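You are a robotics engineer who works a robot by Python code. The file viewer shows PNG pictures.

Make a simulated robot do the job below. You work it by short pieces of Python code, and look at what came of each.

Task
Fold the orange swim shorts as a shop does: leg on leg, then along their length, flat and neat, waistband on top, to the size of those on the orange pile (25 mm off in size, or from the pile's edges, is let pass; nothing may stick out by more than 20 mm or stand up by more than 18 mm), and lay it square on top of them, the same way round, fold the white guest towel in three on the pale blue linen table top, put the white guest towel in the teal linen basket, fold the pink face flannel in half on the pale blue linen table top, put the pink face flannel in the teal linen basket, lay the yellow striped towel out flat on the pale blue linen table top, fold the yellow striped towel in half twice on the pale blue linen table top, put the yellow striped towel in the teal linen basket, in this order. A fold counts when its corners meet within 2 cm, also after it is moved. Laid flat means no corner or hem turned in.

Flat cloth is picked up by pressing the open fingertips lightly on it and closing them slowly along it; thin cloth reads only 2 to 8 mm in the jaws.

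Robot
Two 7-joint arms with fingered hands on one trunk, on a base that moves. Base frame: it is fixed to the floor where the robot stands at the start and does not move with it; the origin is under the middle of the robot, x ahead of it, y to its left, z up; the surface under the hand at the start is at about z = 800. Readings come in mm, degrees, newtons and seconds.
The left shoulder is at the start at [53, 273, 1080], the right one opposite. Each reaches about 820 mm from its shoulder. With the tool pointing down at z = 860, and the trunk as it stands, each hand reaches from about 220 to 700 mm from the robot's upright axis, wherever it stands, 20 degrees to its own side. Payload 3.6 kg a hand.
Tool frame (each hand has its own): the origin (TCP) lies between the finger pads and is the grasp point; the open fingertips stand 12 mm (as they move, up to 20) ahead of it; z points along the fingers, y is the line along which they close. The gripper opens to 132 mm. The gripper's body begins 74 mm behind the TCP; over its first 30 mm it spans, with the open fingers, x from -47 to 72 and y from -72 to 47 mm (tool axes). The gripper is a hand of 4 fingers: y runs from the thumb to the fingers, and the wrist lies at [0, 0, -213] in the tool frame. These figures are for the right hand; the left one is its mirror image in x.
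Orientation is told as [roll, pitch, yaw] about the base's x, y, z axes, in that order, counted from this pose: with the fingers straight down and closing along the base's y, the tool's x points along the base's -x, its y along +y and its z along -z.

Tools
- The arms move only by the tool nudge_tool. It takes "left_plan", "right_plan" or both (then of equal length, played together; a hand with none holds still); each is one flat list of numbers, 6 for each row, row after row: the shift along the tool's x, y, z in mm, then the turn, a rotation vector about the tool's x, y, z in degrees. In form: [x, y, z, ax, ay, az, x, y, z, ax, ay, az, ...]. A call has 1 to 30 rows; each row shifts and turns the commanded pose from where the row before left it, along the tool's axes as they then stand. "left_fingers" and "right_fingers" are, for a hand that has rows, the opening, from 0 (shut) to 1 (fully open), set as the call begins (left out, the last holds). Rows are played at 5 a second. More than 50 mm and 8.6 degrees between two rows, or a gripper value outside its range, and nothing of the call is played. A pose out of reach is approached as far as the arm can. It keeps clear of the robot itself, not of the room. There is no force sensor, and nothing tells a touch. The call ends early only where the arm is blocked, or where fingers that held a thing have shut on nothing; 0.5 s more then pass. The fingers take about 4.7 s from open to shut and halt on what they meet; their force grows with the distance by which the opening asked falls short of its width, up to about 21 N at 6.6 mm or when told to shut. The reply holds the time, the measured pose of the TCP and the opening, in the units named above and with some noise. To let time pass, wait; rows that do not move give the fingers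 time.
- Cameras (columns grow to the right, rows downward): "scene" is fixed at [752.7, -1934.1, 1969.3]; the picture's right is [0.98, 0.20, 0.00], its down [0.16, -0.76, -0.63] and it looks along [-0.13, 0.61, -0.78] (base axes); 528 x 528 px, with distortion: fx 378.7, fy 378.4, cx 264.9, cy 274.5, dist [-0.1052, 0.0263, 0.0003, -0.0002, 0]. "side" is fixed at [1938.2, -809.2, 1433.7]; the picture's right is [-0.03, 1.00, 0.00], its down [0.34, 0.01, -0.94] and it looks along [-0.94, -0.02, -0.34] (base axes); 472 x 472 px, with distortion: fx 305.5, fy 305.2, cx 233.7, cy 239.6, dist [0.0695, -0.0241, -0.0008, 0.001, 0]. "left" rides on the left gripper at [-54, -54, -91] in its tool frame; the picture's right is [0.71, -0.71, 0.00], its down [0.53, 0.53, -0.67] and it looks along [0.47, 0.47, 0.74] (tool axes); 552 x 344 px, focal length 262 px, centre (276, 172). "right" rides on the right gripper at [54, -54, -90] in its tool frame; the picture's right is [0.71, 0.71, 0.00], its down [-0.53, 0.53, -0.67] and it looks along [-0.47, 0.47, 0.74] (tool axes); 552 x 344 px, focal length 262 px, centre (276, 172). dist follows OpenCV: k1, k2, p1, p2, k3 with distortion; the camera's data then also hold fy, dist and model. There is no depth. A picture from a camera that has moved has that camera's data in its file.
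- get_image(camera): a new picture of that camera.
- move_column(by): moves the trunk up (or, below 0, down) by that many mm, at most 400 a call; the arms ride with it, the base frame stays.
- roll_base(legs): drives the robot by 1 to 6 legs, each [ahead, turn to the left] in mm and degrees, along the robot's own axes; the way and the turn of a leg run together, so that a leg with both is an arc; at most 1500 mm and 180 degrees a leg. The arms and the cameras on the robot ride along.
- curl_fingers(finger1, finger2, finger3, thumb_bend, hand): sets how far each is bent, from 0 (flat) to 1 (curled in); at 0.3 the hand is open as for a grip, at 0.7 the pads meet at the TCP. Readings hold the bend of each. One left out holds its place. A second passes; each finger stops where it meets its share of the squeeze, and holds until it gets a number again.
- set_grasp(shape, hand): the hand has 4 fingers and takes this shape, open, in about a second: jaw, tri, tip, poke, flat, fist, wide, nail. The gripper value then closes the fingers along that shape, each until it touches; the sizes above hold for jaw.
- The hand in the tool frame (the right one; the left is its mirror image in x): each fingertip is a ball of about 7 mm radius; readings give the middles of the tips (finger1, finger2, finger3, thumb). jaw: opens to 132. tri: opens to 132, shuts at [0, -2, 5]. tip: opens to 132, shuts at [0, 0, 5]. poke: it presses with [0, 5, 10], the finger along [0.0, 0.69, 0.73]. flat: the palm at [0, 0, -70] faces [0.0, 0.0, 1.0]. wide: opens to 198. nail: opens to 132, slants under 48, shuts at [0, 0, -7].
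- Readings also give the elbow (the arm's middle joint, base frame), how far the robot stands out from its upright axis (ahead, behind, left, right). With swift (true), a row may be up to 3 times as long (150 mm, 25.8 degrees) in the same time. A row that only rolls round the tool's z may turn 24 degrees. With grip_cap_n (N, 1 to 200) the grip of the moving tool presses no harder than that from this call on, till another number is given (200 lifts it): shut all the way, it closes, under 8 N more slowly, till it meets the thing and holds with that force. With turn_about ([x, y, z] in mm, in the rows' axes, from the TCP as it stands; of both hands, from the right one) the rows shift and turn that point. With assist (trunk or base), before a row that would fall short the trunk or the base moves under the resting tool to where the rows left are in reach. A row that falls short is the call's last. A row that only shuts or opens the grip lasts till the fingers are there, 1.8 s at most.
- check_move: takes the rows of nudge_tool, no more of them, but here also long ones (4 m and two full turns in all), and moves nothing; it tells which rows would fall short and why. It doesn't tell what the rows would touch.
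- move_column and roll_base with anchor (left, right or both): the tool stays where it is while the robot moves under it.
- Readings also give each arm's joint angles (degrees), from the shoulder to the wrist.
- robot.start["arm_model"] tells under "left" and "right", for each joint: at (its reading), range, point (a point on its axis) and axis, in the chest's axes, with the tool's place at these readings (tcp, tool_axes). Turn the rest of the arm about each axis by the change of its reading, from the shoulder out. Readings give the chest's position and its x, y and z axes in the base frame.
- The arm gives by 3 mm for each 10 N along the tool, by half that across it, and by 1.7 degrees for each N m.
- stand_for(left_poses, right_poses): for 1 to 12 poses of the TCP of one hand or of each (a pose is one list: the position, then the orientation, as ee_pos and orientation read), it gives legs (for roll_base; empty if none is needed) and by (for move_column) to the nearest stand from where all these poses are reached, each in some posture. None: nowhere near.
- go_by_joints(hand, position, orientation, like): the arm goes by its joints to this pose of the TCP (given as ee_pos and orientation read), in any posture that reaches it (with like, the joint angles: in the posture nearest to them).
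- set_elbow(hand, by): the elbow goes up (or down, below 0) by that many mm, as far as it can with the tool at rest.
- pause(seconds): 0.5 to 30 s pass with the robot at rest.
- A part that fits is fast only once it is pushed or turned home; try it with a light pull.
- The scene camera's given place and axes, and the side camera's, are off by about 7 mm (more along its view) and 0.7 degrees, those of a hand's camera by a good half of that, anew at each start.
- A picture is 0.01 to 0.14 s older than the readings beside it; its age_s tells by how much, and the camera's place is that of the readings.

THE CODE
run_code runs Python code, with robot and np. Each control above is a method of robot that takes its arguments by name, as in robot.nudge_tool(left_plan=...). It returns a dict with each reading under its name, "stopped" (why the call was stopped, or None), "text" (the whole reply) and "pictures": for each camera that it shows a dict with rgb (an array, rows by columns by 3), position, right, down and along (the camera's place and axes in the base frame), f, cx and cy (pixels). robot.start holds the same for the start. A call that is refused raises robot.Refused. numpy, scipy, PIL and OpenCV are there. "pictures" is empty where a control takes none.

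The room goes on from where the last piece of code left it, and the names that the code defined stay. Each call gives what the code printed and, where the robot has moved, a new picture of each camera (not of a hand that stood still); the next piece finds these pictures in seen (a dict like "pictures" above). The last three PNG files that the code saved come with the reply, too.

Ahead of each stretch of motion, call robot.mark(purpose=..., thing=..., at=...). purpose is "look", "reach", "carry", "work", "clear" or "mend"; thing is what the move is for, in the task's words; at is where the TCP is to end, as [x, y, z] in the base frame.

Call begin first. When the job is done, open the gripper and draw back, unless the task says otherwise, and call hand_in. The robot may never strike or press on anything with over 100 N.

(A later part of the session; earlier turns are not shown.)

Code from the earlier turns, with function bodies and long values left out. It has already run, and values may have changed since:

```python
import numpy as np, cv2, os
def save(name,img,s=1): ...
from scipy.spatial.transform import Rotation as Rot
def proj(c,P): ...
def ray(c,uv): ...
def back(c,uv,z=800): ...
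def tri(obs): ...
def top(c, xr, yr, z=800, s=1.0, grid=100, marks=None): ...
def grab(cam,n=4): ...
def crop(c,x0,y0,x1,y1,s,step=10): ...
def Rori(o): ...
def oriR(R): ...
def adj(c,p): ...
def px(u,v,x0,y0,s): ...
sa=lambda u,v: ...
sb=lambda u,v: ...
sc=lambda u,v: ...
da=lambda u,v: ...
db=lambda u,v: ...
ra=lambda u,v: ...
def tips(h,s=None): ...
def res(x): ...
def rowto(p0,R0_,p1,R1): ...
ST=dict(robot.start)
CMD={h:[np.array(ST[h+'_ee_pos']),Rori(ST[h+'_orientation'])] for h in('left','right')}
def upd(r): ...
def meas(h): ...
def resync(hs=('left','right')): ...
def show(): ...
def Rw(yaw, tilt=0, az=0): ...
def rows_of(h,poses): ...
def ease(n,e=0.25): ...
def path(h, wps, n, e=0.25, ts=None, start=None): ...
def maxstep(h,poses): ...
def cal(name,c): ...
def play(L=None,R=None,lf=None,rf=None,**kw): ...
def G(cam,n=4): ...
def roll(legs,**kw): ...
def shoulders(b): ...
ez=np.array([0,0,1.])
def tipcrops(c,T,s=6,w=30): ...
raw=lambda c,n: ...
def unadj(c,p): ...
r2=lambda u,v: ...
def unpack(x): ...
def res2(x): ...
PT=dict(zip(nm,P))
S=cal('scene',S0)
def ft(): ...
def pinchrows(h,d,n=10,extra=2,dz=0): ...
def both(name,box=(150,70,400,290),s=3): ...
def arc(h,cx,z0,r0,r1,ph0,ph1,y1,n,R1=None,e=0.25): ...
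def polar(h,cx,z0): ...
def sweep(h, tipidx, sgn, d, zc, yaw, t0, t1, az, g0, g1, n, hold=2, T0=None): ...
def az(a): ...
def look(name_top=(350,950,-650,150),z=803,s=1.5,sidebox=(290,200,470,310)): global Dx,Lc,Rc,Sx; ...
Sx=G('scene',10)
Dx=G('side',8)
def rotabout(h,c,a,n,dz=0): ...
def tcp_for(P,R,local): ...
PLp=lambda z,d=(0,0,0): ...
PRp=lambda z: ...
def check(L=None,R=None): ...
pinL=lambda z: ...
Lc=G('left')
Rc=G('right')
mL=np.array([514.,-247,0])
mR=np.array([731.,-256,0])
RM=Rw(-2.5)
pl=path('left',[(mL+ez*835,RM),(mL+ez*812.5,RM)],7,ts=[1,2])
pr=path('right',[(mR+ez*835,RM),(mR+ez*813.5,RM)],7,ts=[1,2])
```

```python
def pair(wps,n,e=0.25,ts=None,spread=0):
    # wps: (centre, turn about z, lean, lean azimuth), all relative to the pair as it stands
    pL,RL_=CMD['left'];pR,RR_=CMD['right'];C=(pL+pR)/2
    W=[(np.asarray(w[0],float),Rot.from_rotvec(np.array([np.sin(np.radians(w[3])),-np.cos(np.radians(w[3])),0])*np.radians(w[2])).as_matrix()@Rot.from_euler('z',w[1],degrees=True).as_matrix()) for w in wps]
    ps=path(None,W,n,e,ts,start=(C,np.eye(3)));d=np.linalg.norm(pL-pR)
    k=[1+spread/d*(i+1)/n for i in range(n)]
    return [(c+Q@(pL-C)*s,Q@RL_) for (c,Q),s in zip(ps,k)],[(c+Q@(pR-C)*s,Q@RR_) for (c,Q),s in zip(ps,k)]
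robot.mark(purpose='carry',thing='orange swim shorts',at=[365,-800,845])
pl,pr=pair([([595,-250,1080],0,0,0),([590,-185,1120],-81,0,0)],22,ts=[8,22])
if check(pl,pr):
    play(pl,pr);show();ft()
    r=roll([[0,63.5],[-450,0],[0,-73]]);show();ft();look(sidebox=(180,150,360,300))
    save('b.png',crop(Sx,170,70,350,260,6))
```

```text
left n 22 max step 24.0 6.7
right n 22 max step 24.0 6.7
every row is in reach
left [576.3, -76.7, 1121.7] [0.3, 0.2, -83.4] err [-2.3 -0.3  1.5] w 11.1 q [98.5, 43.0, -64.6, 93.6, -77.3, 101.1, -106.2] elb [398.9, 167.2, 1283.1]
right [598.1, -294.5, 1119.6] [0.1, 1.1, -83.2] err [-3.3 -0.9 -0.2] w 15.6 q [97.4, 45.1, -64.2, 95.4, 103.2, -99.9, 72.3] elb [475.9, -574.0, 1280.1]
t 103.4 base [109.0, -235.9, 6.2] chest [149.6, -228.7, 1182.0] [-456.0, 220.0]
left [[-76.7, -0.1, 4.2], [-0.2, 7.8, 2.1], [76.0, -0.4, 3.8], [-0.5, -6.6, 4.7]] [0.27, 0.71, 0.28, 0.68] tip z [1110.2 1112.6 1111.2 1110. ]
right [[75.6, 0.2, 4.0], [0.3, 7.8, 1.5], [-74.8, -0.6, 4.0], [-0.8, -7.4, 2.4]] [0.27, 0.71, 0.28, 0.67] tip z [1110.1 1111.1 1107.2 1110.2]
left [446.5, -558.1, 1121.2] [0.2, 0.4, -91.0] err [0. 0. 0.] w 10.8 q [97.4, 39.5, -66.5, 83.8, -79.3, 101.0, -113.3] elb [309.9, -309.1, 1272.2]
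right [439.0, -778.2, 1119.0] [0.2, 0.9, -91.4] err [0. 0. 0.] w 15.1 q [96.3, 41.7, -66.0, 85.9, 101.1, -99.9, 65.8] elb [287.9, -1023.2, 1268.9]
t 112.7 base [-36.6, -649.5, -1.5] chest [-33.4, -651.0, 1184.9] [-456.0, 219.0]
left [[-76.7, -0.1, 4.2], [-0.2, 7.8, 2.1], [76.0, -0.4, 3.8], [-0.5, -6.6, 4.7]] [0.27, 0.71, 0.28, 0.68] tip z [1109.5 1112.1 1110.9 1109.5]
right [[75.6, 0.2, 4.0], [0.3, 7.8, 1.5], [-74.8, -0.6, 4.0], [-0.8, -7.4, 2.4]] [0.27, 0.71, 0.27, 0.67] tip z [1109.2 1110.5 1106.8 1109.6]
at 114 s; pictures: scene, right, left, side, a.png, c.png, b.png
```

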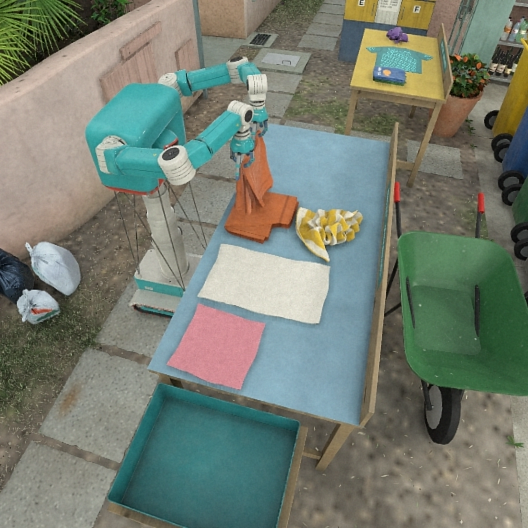

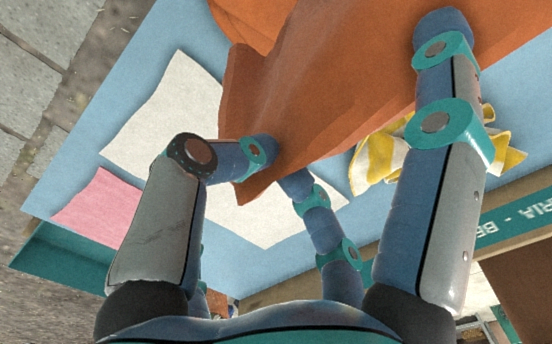

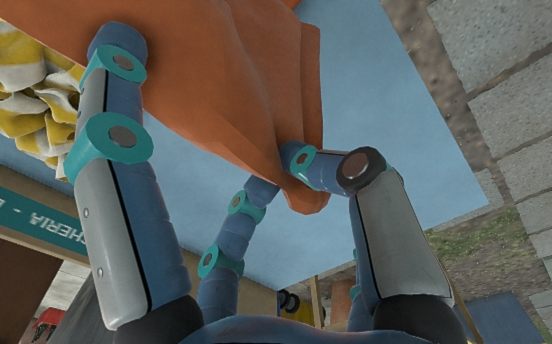

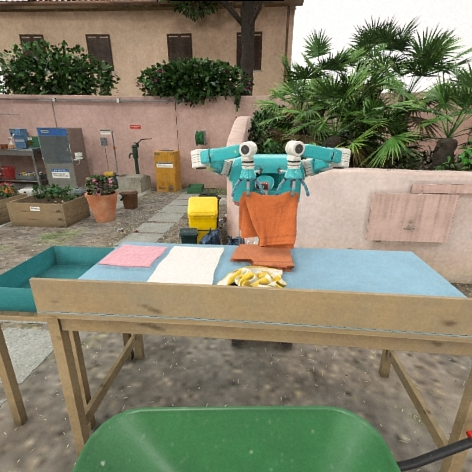

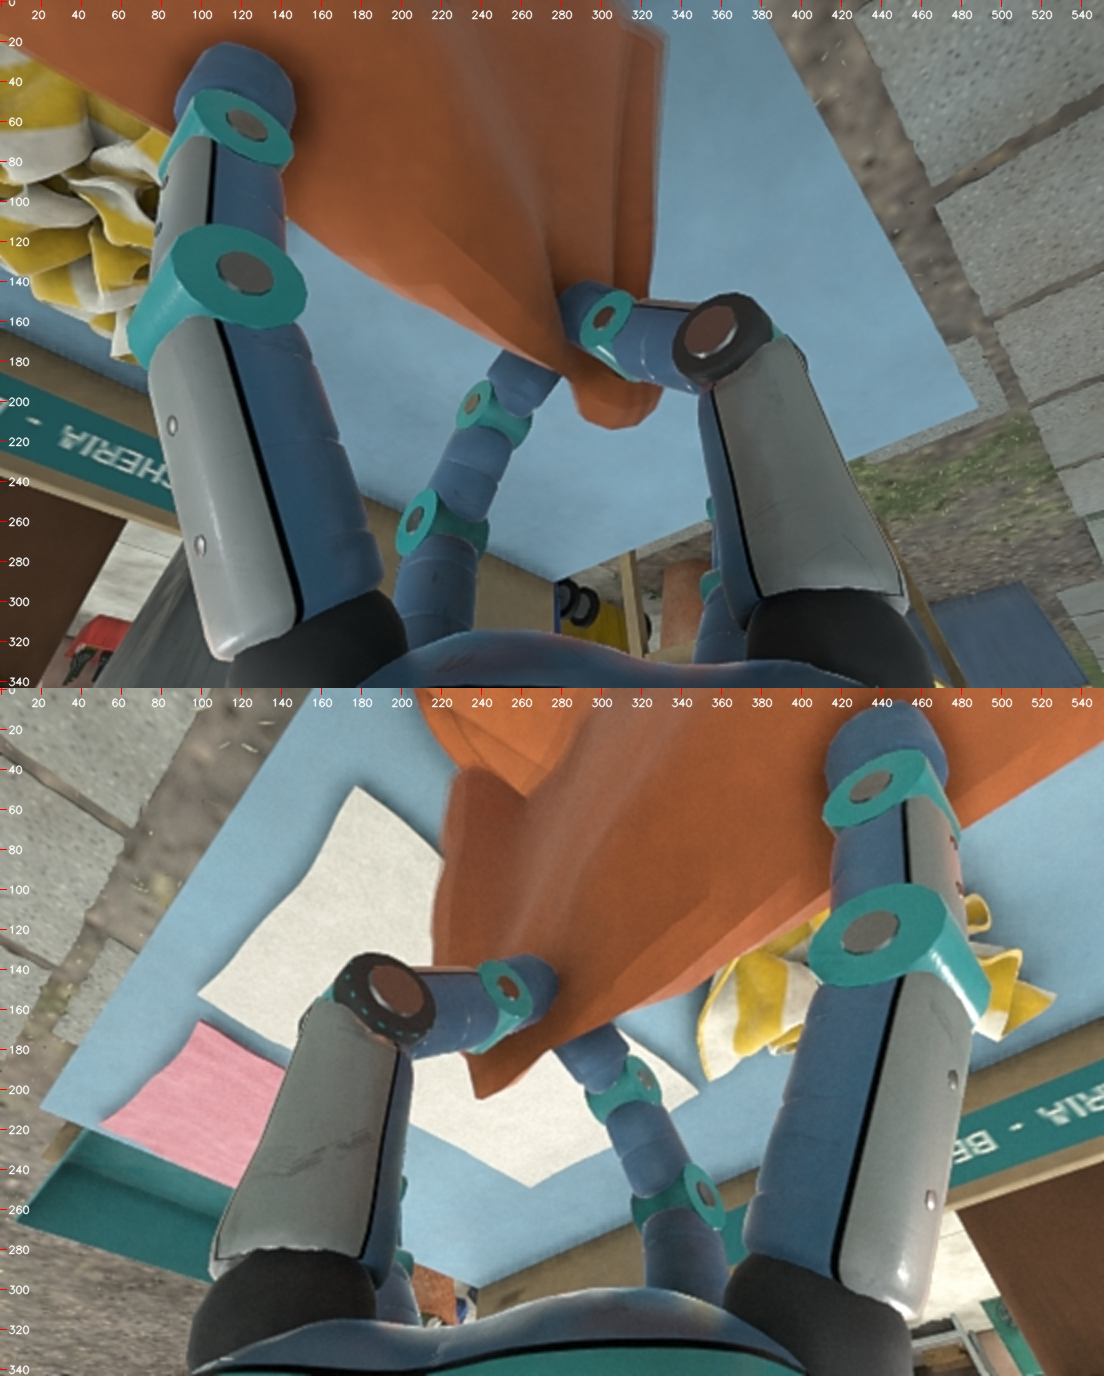

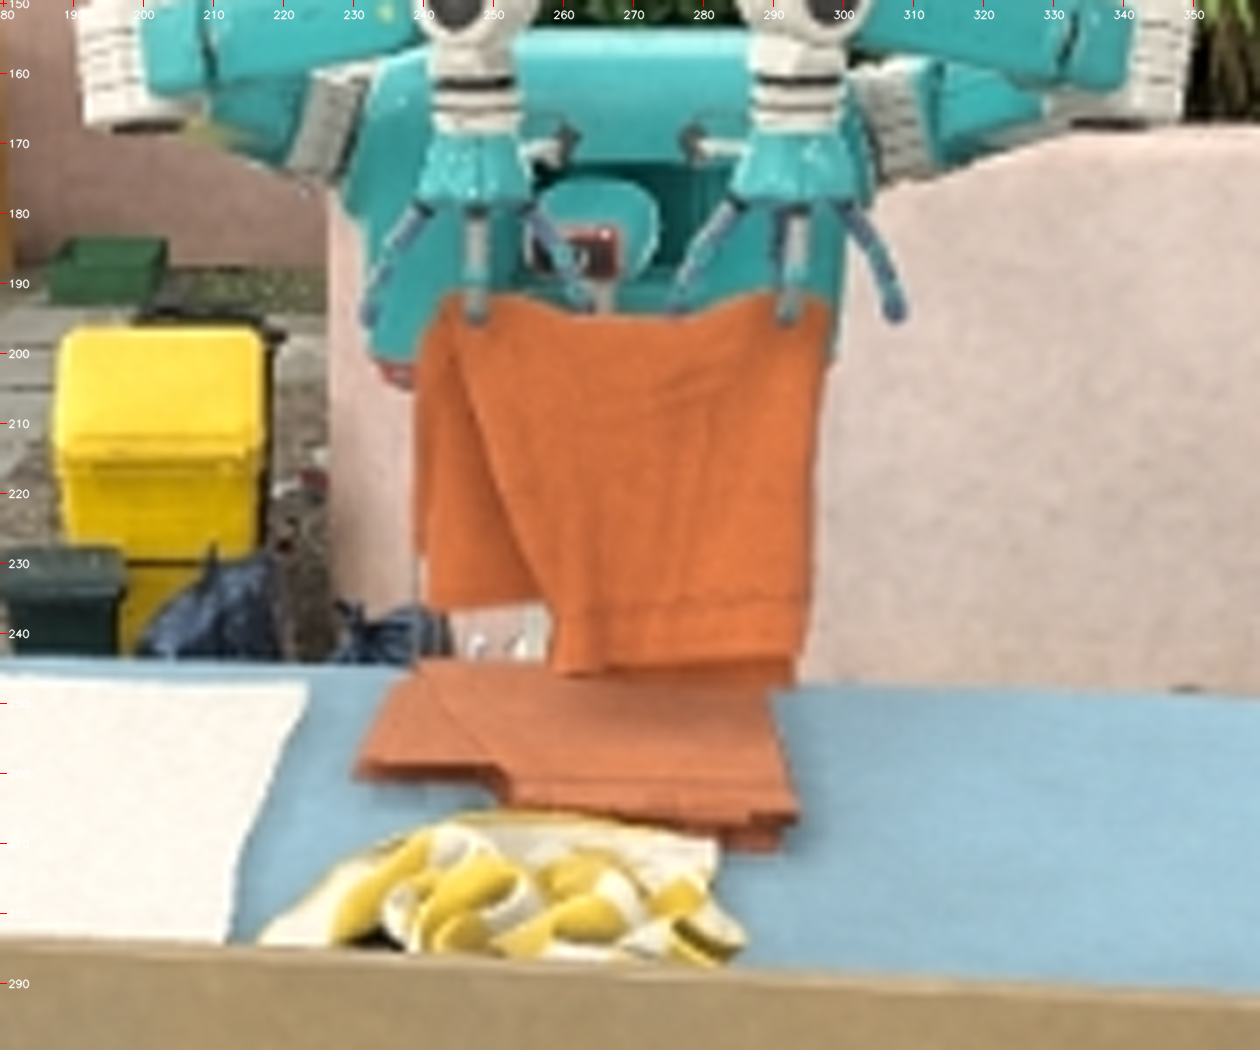

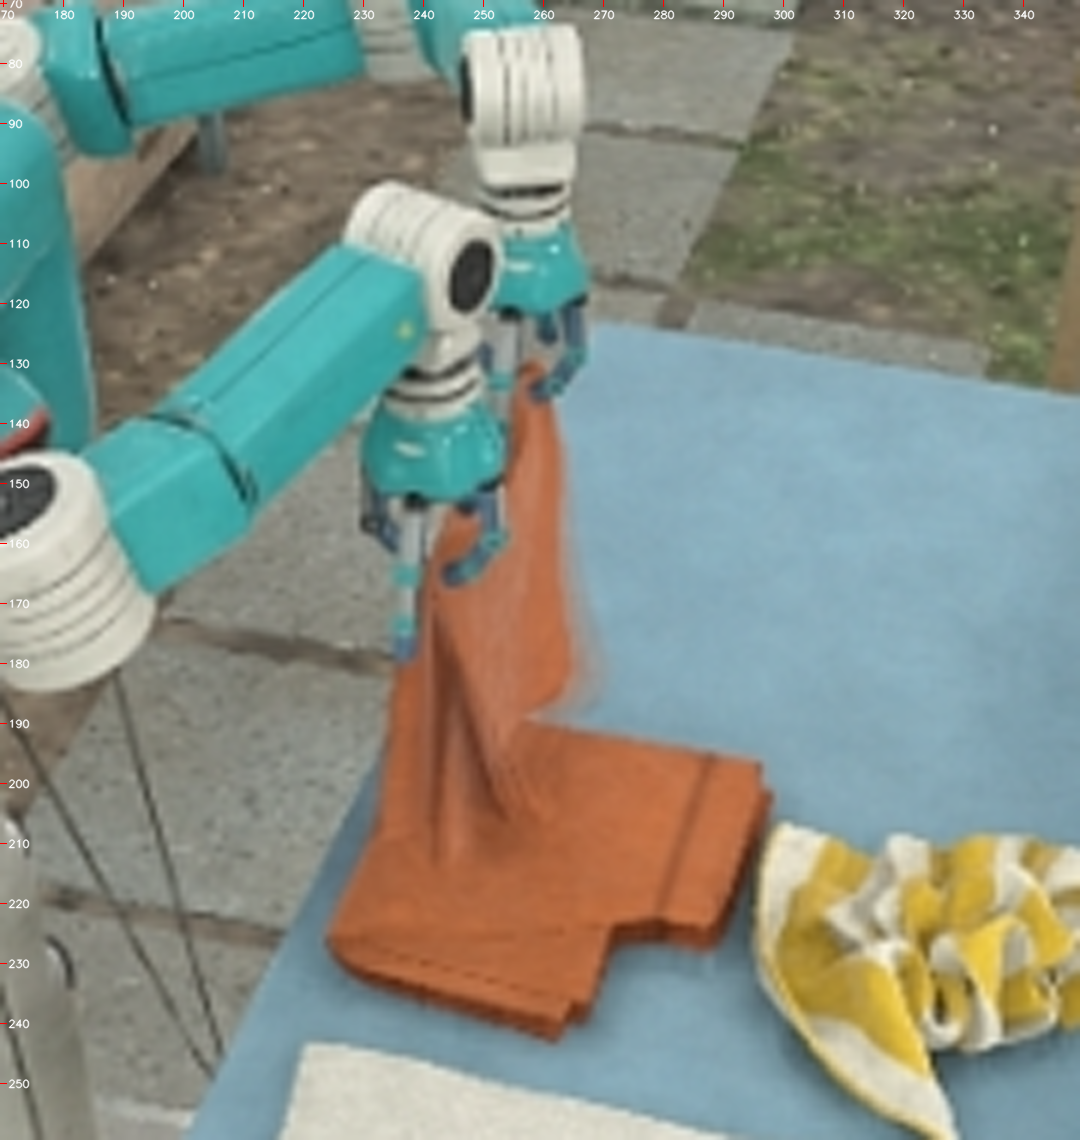

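```python
Sx=G('scene',6);Dx=G('side',6);Lc=G('left');Rc=G('right')
def front(c,x,yr,zr,s=2,grid=50,flip=False):
    # vertical plane x=const seen from +x : right = +y
    ys=np.arange(yr[0],yr[1],1/s);zs=np.arange(zr[1],zr[0],-1/s);Z,Y=np.meshgrid(zs,ys,indexing='ij')
    uv=proj(c,np.stack([np.full_like(Z,x),Y,Z],-1)).astype(np.float32);im=cv2.remap(c['rgb'],uv[...,0],uv[...,1],cv2.INTER_CUBIC);ov=im.copy()
    for y in range(-(-yr[0]//grid)*grid,yr[1],grid):cv2.line(ov,(int((y-yr[0])*s),0),(int((y-yr[0])*s),9999),(0,0,0),1);cv2.putText(im,str(y),(int((y-yr[0])*s)+2,12),0,.4,(255,255,255),1,cv2.LINE_AA)
    for z in range(-(-zr[0]//grid)*grid,zr[1],grid):cv2.line(ov,(0,int((zr[1]-z)*s)),(9999,int((zr[1]-z)*s)),(0,0,0),1);cv2.putText(im,str(z),(2,int((zr[1]-z)*s)-2),0,.4,(255,255,255),1,cv2.LINE_AA)
    return cv2.addWeighted(im,.8,ov,.2,0)
save('a.png',front(Dx,445,(-900,-450),(780,1200),2.2))
im=crop(Sx,210,110,320,250,8)
for h in('left','right'):
    for P in tips(h,ST):
        u=(proj(Sx,P)-[210,110]+.5)*8;cv2.circle(im,(int(u[0]),int(u[1])),8,(0,255,0),1)
im2=crop(Dx,215,150,325,290,8)
for h in('left','right'):
    for P in tips(h,ST):
        u=(proj(Dx,P)-[215,150]+.5)*8;cv2.circle(im2,(int(u[0]),int(u[1])),8,(0,255,0),1)
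save('b.png',np.hstack([im,im2]))
mk=[PT[k] for k in('tabNL','wh1','wh2','pk1','pk2','tabNR')]
save('c.png',np.hstack([top(Lc,(250,900),(-700,150),z=797,s=1,marks=mk),top(Rc,(250,900),(-1550,-700),z=799,s=1,marks=mk)]))
```

```text
at 118 s; pictures: a.png, b.png, c.png
```

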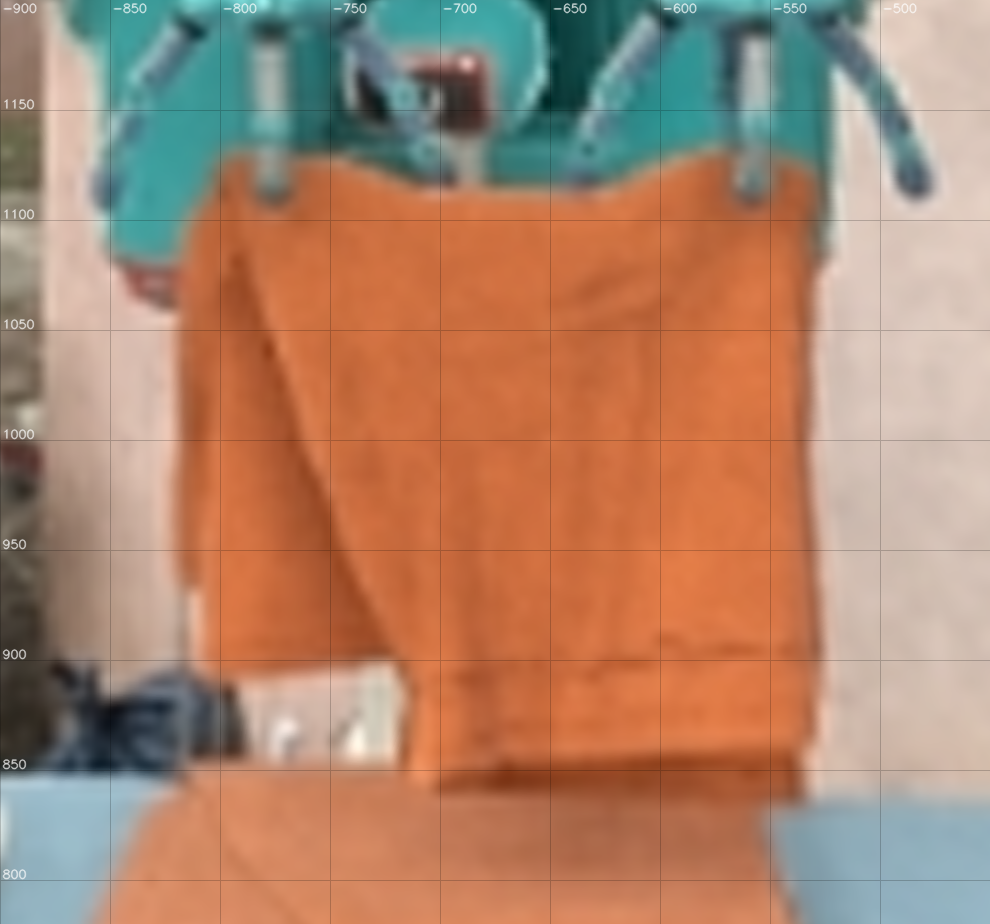

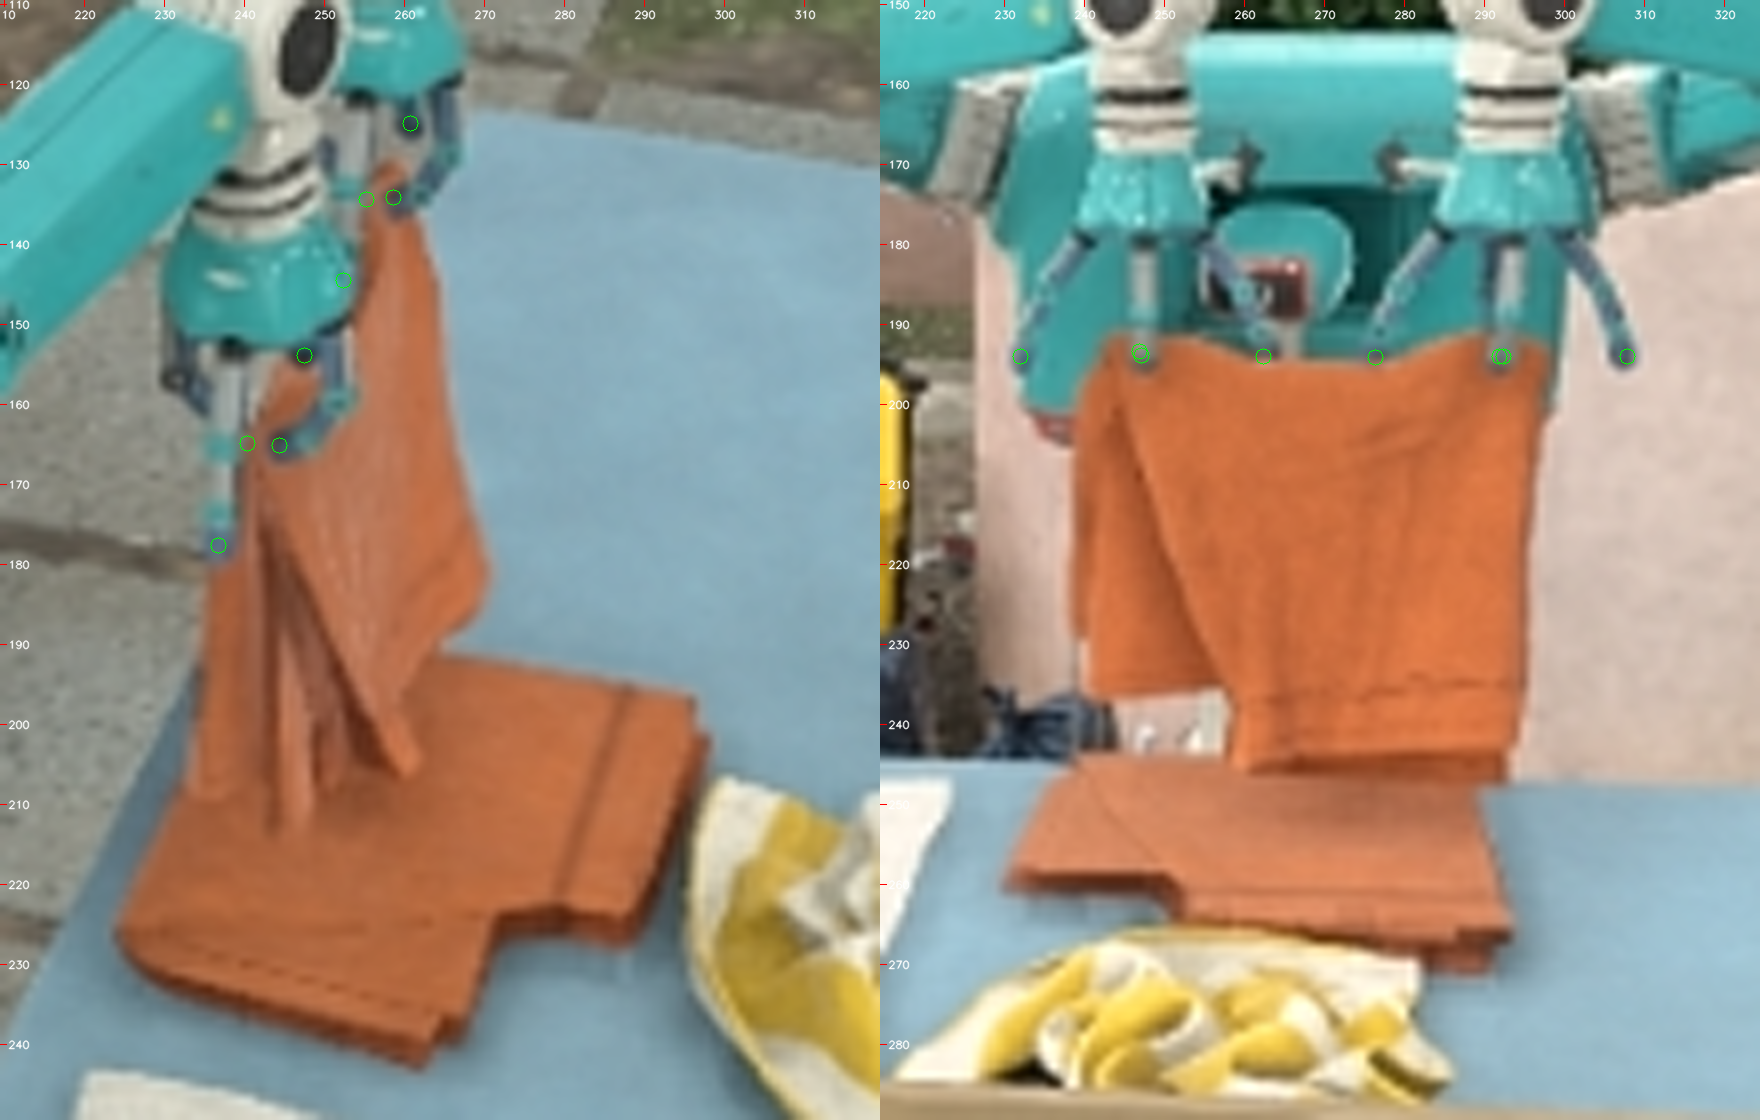

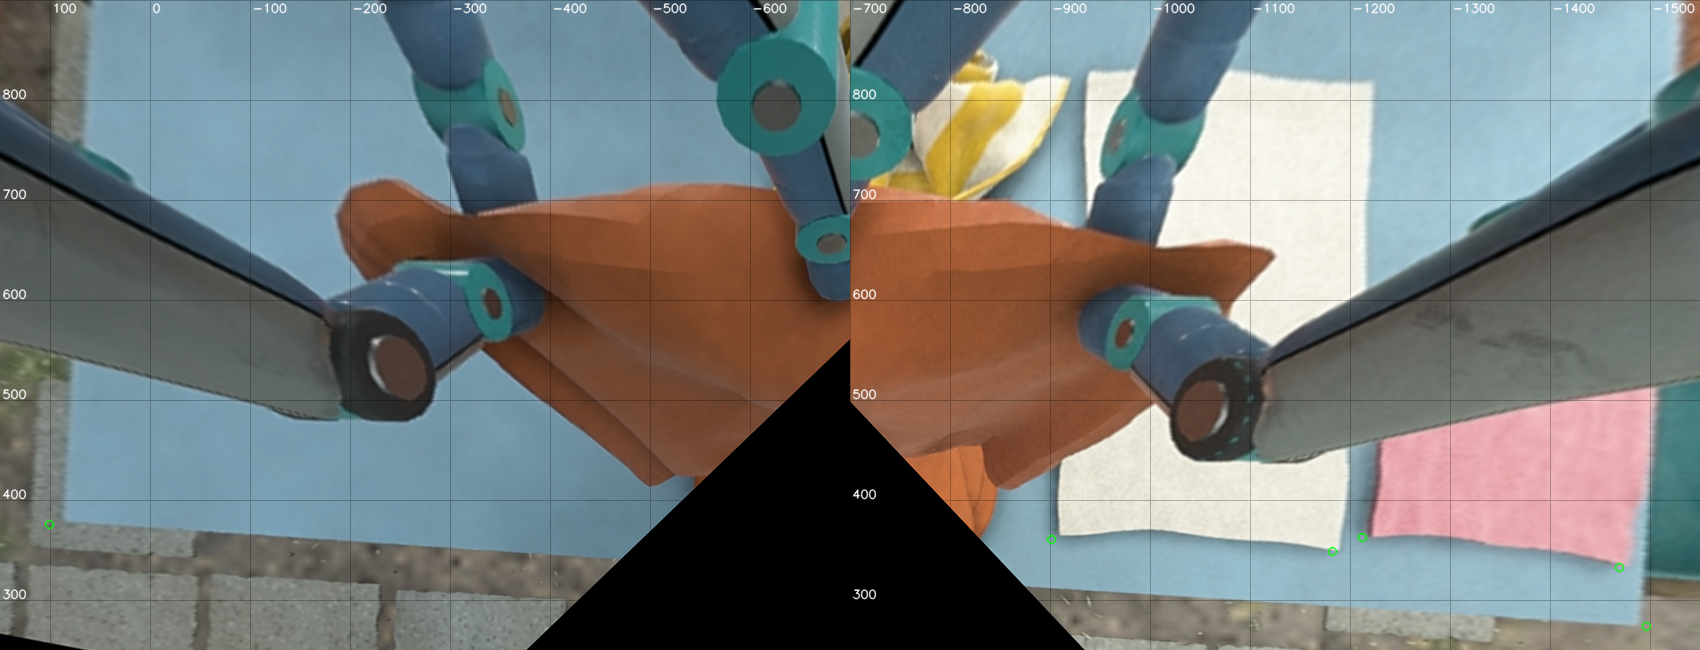

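```python
q=lambda u,v:px(u,v,210,110,8)
def aty(c,uv,y):
    d=ray(c,uv)[0];return c['position']+d*(y-c['position'][1])/d[1]
for n,uv,y in(('legA',q(188,795),-815),('legB',q(275,835),-812),('legC',q(305,830),-808),('D',q(325,790),-718),('waistO',q(410,775),-718),('waistSeam',q(490,575),-530)):print(n,aty(Sx,uv,y))
save('a.png',crop(Sx,222,150,282,225,14,5));save('b.png',np.vstack([crop(Lc,150,0,450,230,3,20),crop(Rc,150,0,450,230,3,20)]))
```

```text
legA [ 401.5 -815.   922.9]
legB [ 445.8 -812.   901. ]
legC [ 460.8 -808.   903.7]
D [ 449.5 -718.   850.5]
waistO [ 497.  -718.   870.1]
waistSeam [ 504.9 -530.   863.3]
at 118 s; pictures: a.png, b.png
```

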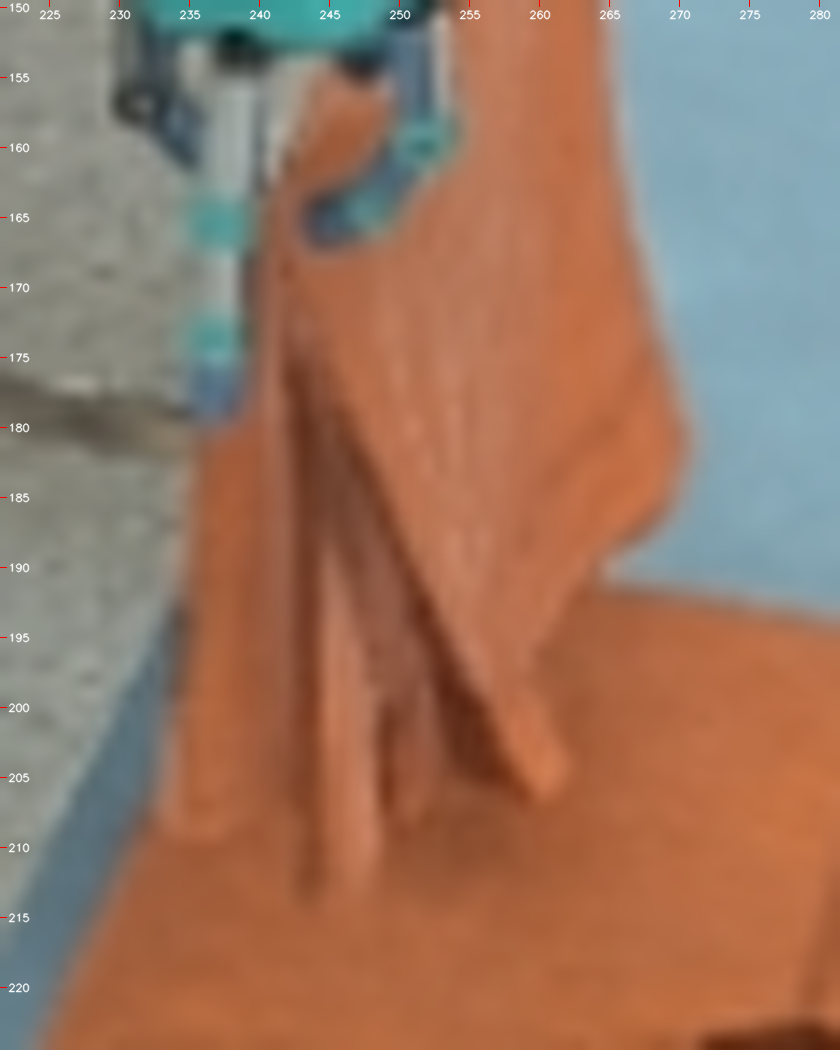

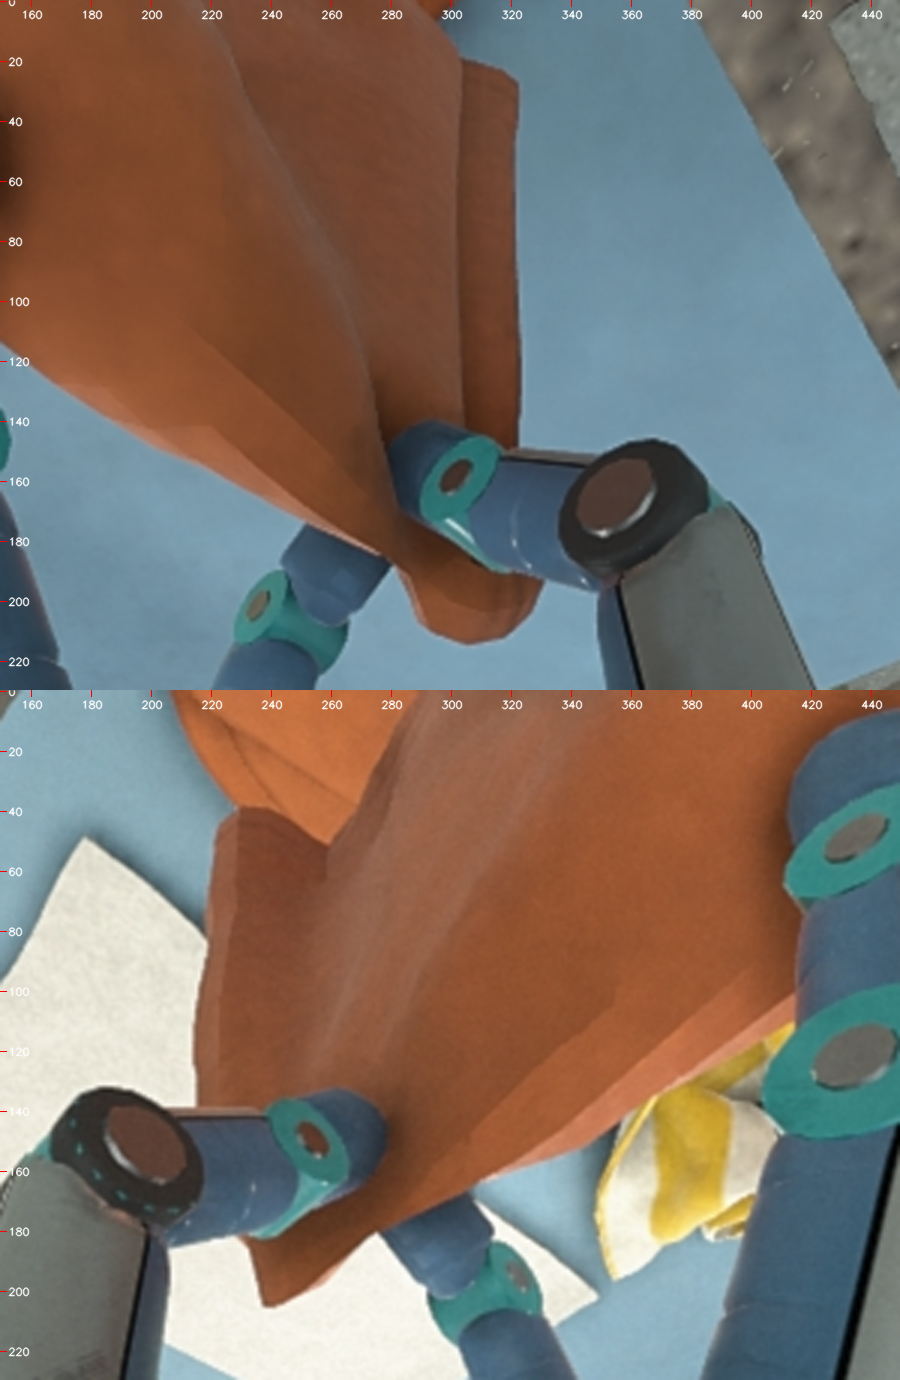

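```python
r=roll([[82,0]]);show()
def pc(x,z):return [x,-687-(x-373)*0.052,z]
pL_,pR_=CMD['left'][0],CMD['right'][0];a0=np.degrees(np.arctan2(*(pR_-pL_)[1::-1]));turn=-93.4-a0;print(a0)
W=[(pc(672,1118),turn,18,-3),(pc(636,1037),turn,3,-3),(pc(560,995),turn,0,-3)]
pl,pr=pair(W,20,ts=[8,14,20],e=0.15)
fl,fr=pair(W+[(pc(470,935),turn,6,-3),(pc(410,878),turn,20,-3),(pc(377,843),turn,32,-3)],30)
if check(fl,fr) and check(pl,pr):
    play(pl,pr);show();look(sidebox=(200,170,340,300))
    save('b.png',crop(G('scene'),210,130,350,260,8))
```

```text
left [531.6, -558.5, 1120.8] [0.1, 0.0, -89.8] err [0. 0. 0.] w 10.8 q [98.5, 43.0, -64.6, 92.8, -77.3, 101.1, -105.8] elb [382.0, -295.0, 1283.0]
right [525.1, -779.8, 1119.2] [0.1, 1.2, -92.1] err [0. 0. 0.] w 15.0 q [97.5, 45.1, -64.1, 94.7, 103.0, -100.0, 73.0] elb [361.1, -1040.0, 1280.2]
t 119.2 base [41.8, -652.2, -1.4] chest [85.6, -654.7, 1182.0] [-456.0, 219.0]
-91.68240182970199
left n 30 max step 28.8 3.8
right n 30 max step 28.7 3.8
every row is in reach
left n 20 max step 30.3 2.7
right n 20 max step 29.4 2.7
every row is in reach
left [565.2, -585.8, 999.4] [0.5, 0.0, -91.1] err [-1.4  0.4  3.6] w 10.7 q [89.4, 34.5, -71.8, 85.6, -88.9, 90.7, -110.8] elb [400.1, -324.1, 1216.9]
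right [552.0, -807.8, 996.4] [0.5, 1.4, -94.1] err [-1.4 -0.6  2.2] w 14.2 q [85.1, 45.5, -70.1, 94.8, 91.4, -89.5, 69.3] elb [363.0, -1061.0, 1213.1]
t 124.0 base [41.6, -652.2, -1.4] chest [82.4, -654.5, 1180.7] [-456.0, 219.0]
at 125 s; pictures: scene, right, left, side, a.png, c.png, b.png
```

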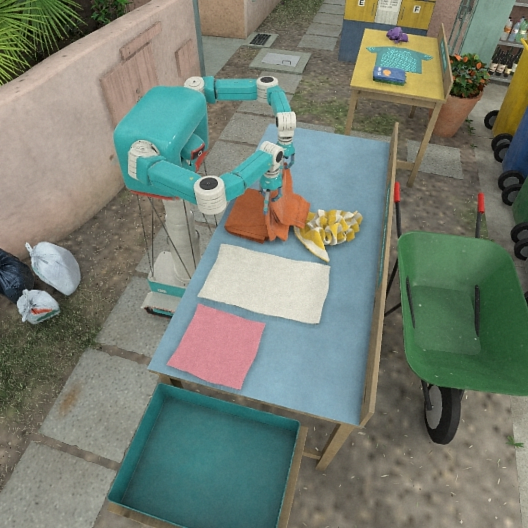

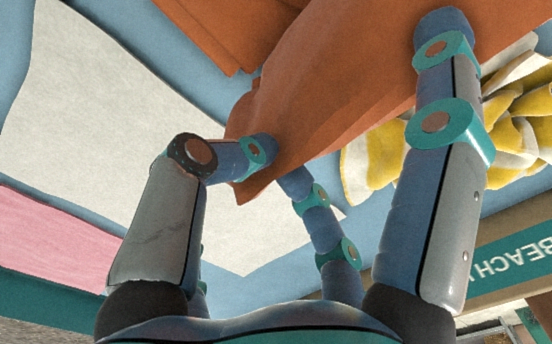

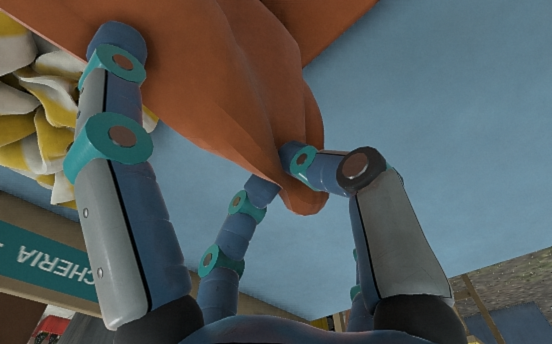

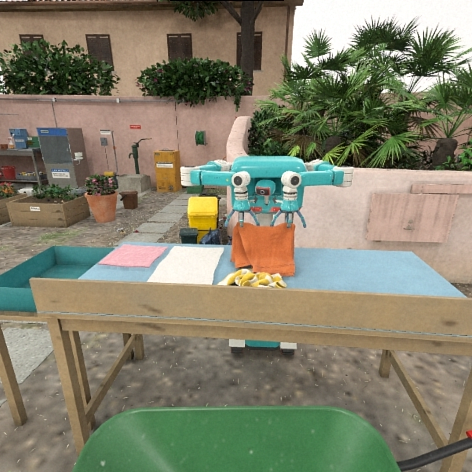

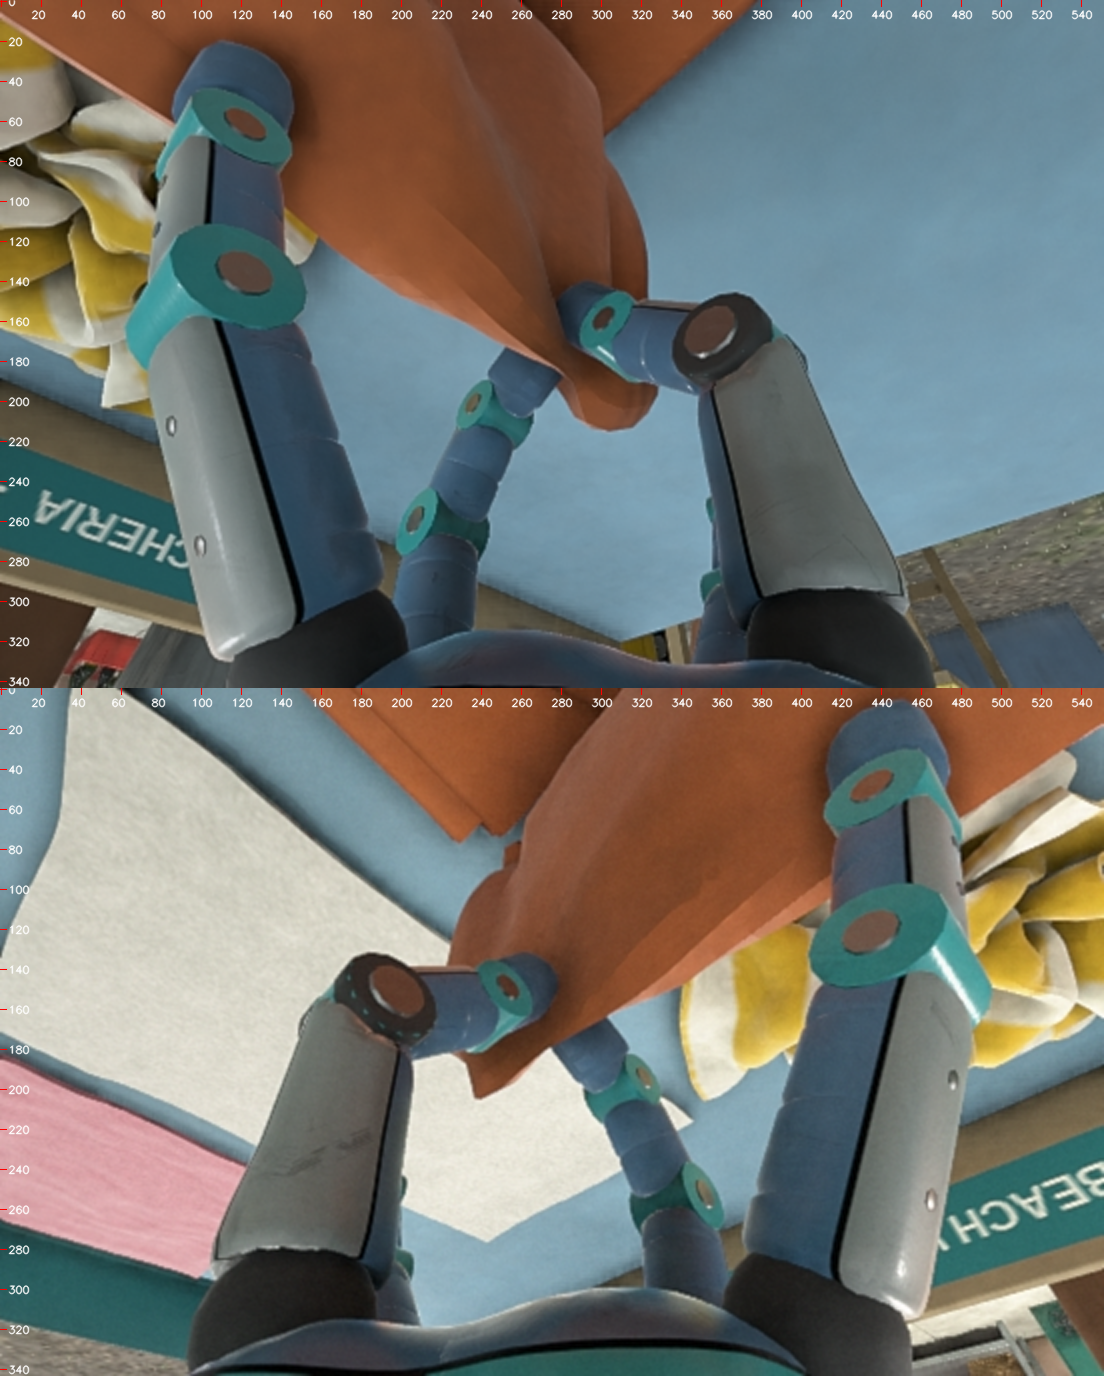

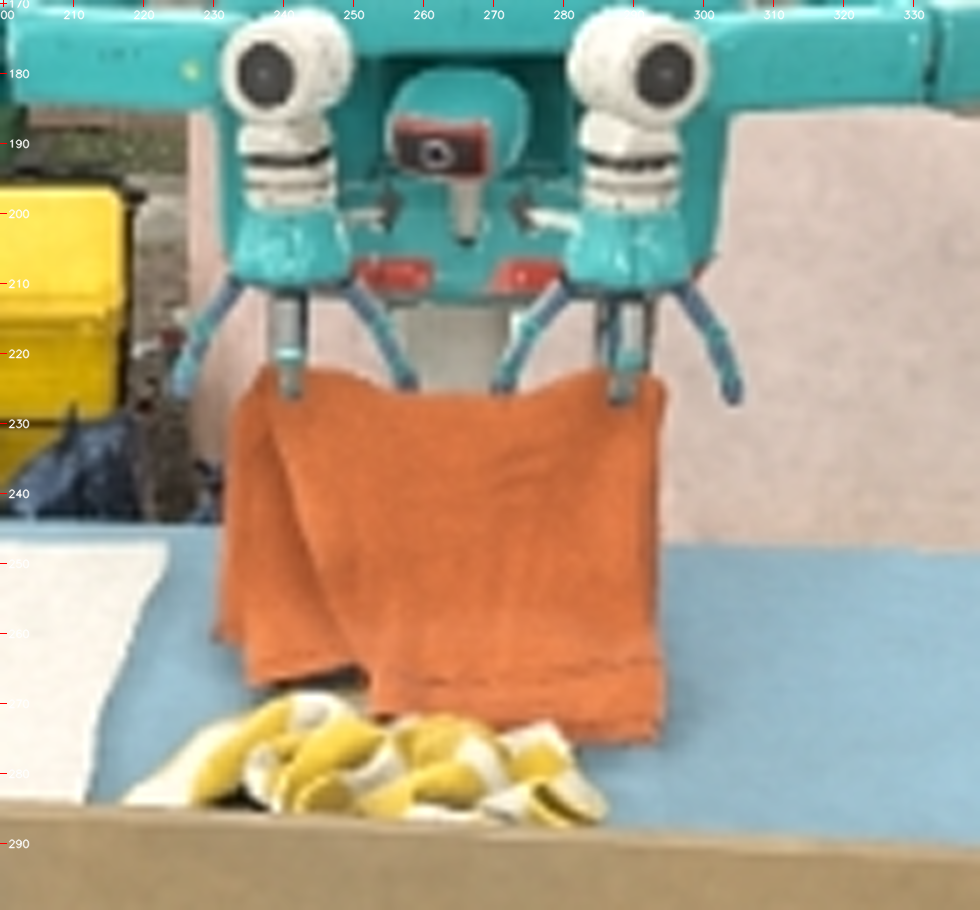

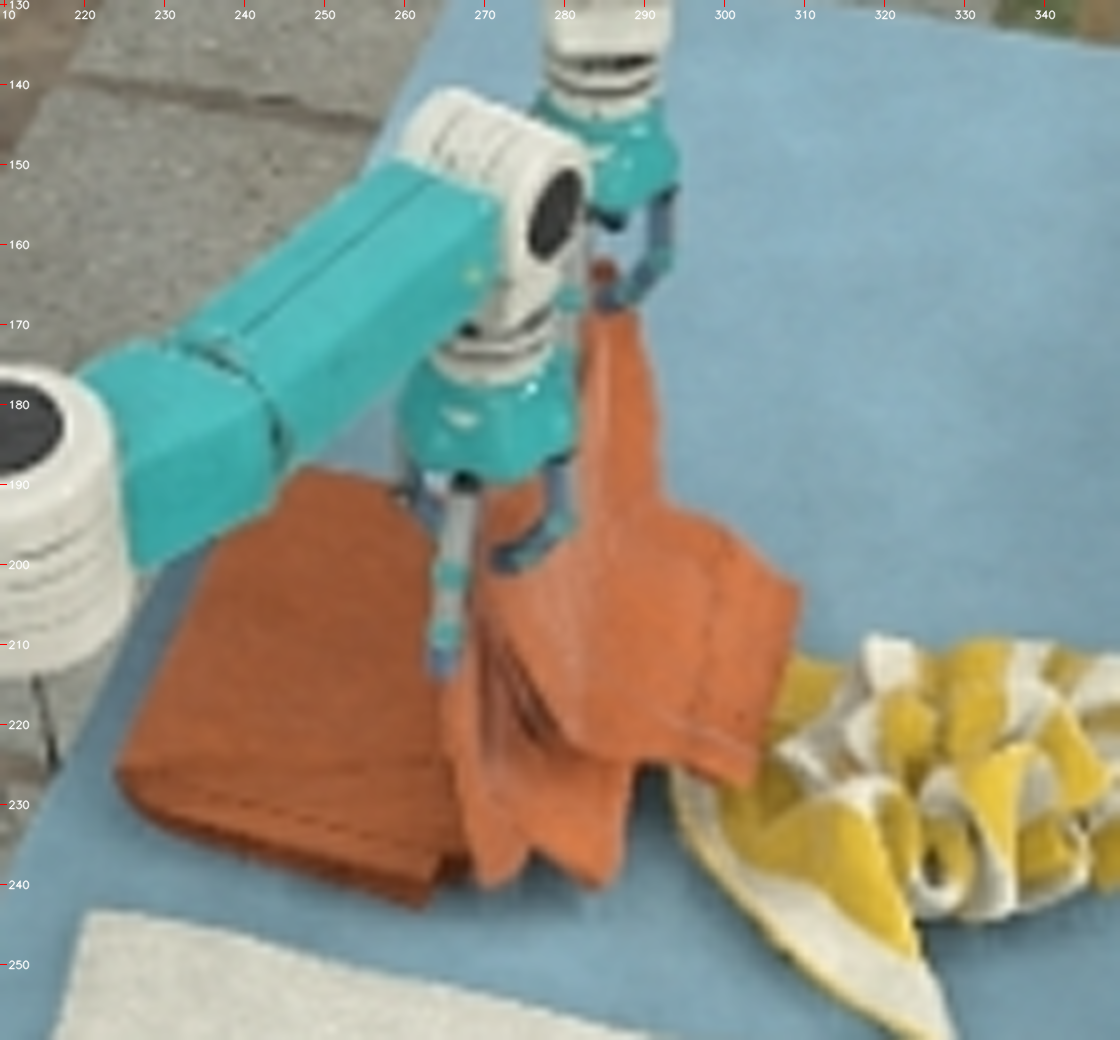

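```python
pl,pr=pair([(pc(468,938),0,6,-3),(pc(408,880),0,20,-3),(pc(379,843),0,32,-3)],16,e=0.2)
if check(pl,pr):
    play(pl,pr);show();ft();look(sidebox=(200,190,340,300))
    save('b.png',np.hstack([top(Sx,(280,760),(-950,-450),z=830,s=1.8,grid=50),top(S,(280,760),(-950,-450),z=820,s=1.8,grid=50)]))
```

```text
left n 16 max step 18.4 3.5
right n 16 max step 18.4 3.5
every row is in reach
left [385.0, -577.8, 848.4] [32.7, -1.5, -92.0] err [-0.  -1.   4.3] w 10.6 q [70.6, 27.4, -98.6, 133.6, -151.9, 99.6, -55.8] elb [383.0, -326.0, 1093.1]
right [373.2, -797.3, 845.4] [32.9, 1.9, -93.0] err [0.2 0.5 3.5] w 13.9 q [62.4, 37.3, -97.1, 140.3, 20.4, -101.2, 119.7] elb [337.0, -1059.0, 1072.0]
t 128.3 base [41.6, -652.2, -1.4] chest [82.2, -654.2, 1182.3] [-456.0, 219.0]
left [[-75.8, 0.7, 3.1], [0.1, 9.0, 2.5], [76.0, -0.4, 3.8], [-0.1, -7.6, 3.9]] [0.26, 0.71, 0.28, 0.68] tip z [841.2 844.2 836.  834. ]
right [[75.6, 0.2, 4.0], [0.3, 8.4, 1.9], [-74.8, -0.6, 4.0], [0.1, -8.1, 3.6]] [0.27, 0.71, 0.27, 0.67] tip z [837.7 841.4 832.2 831. ]
at 130 s; pictures: scene, right, left, side, a.png, c.png, b.png
```

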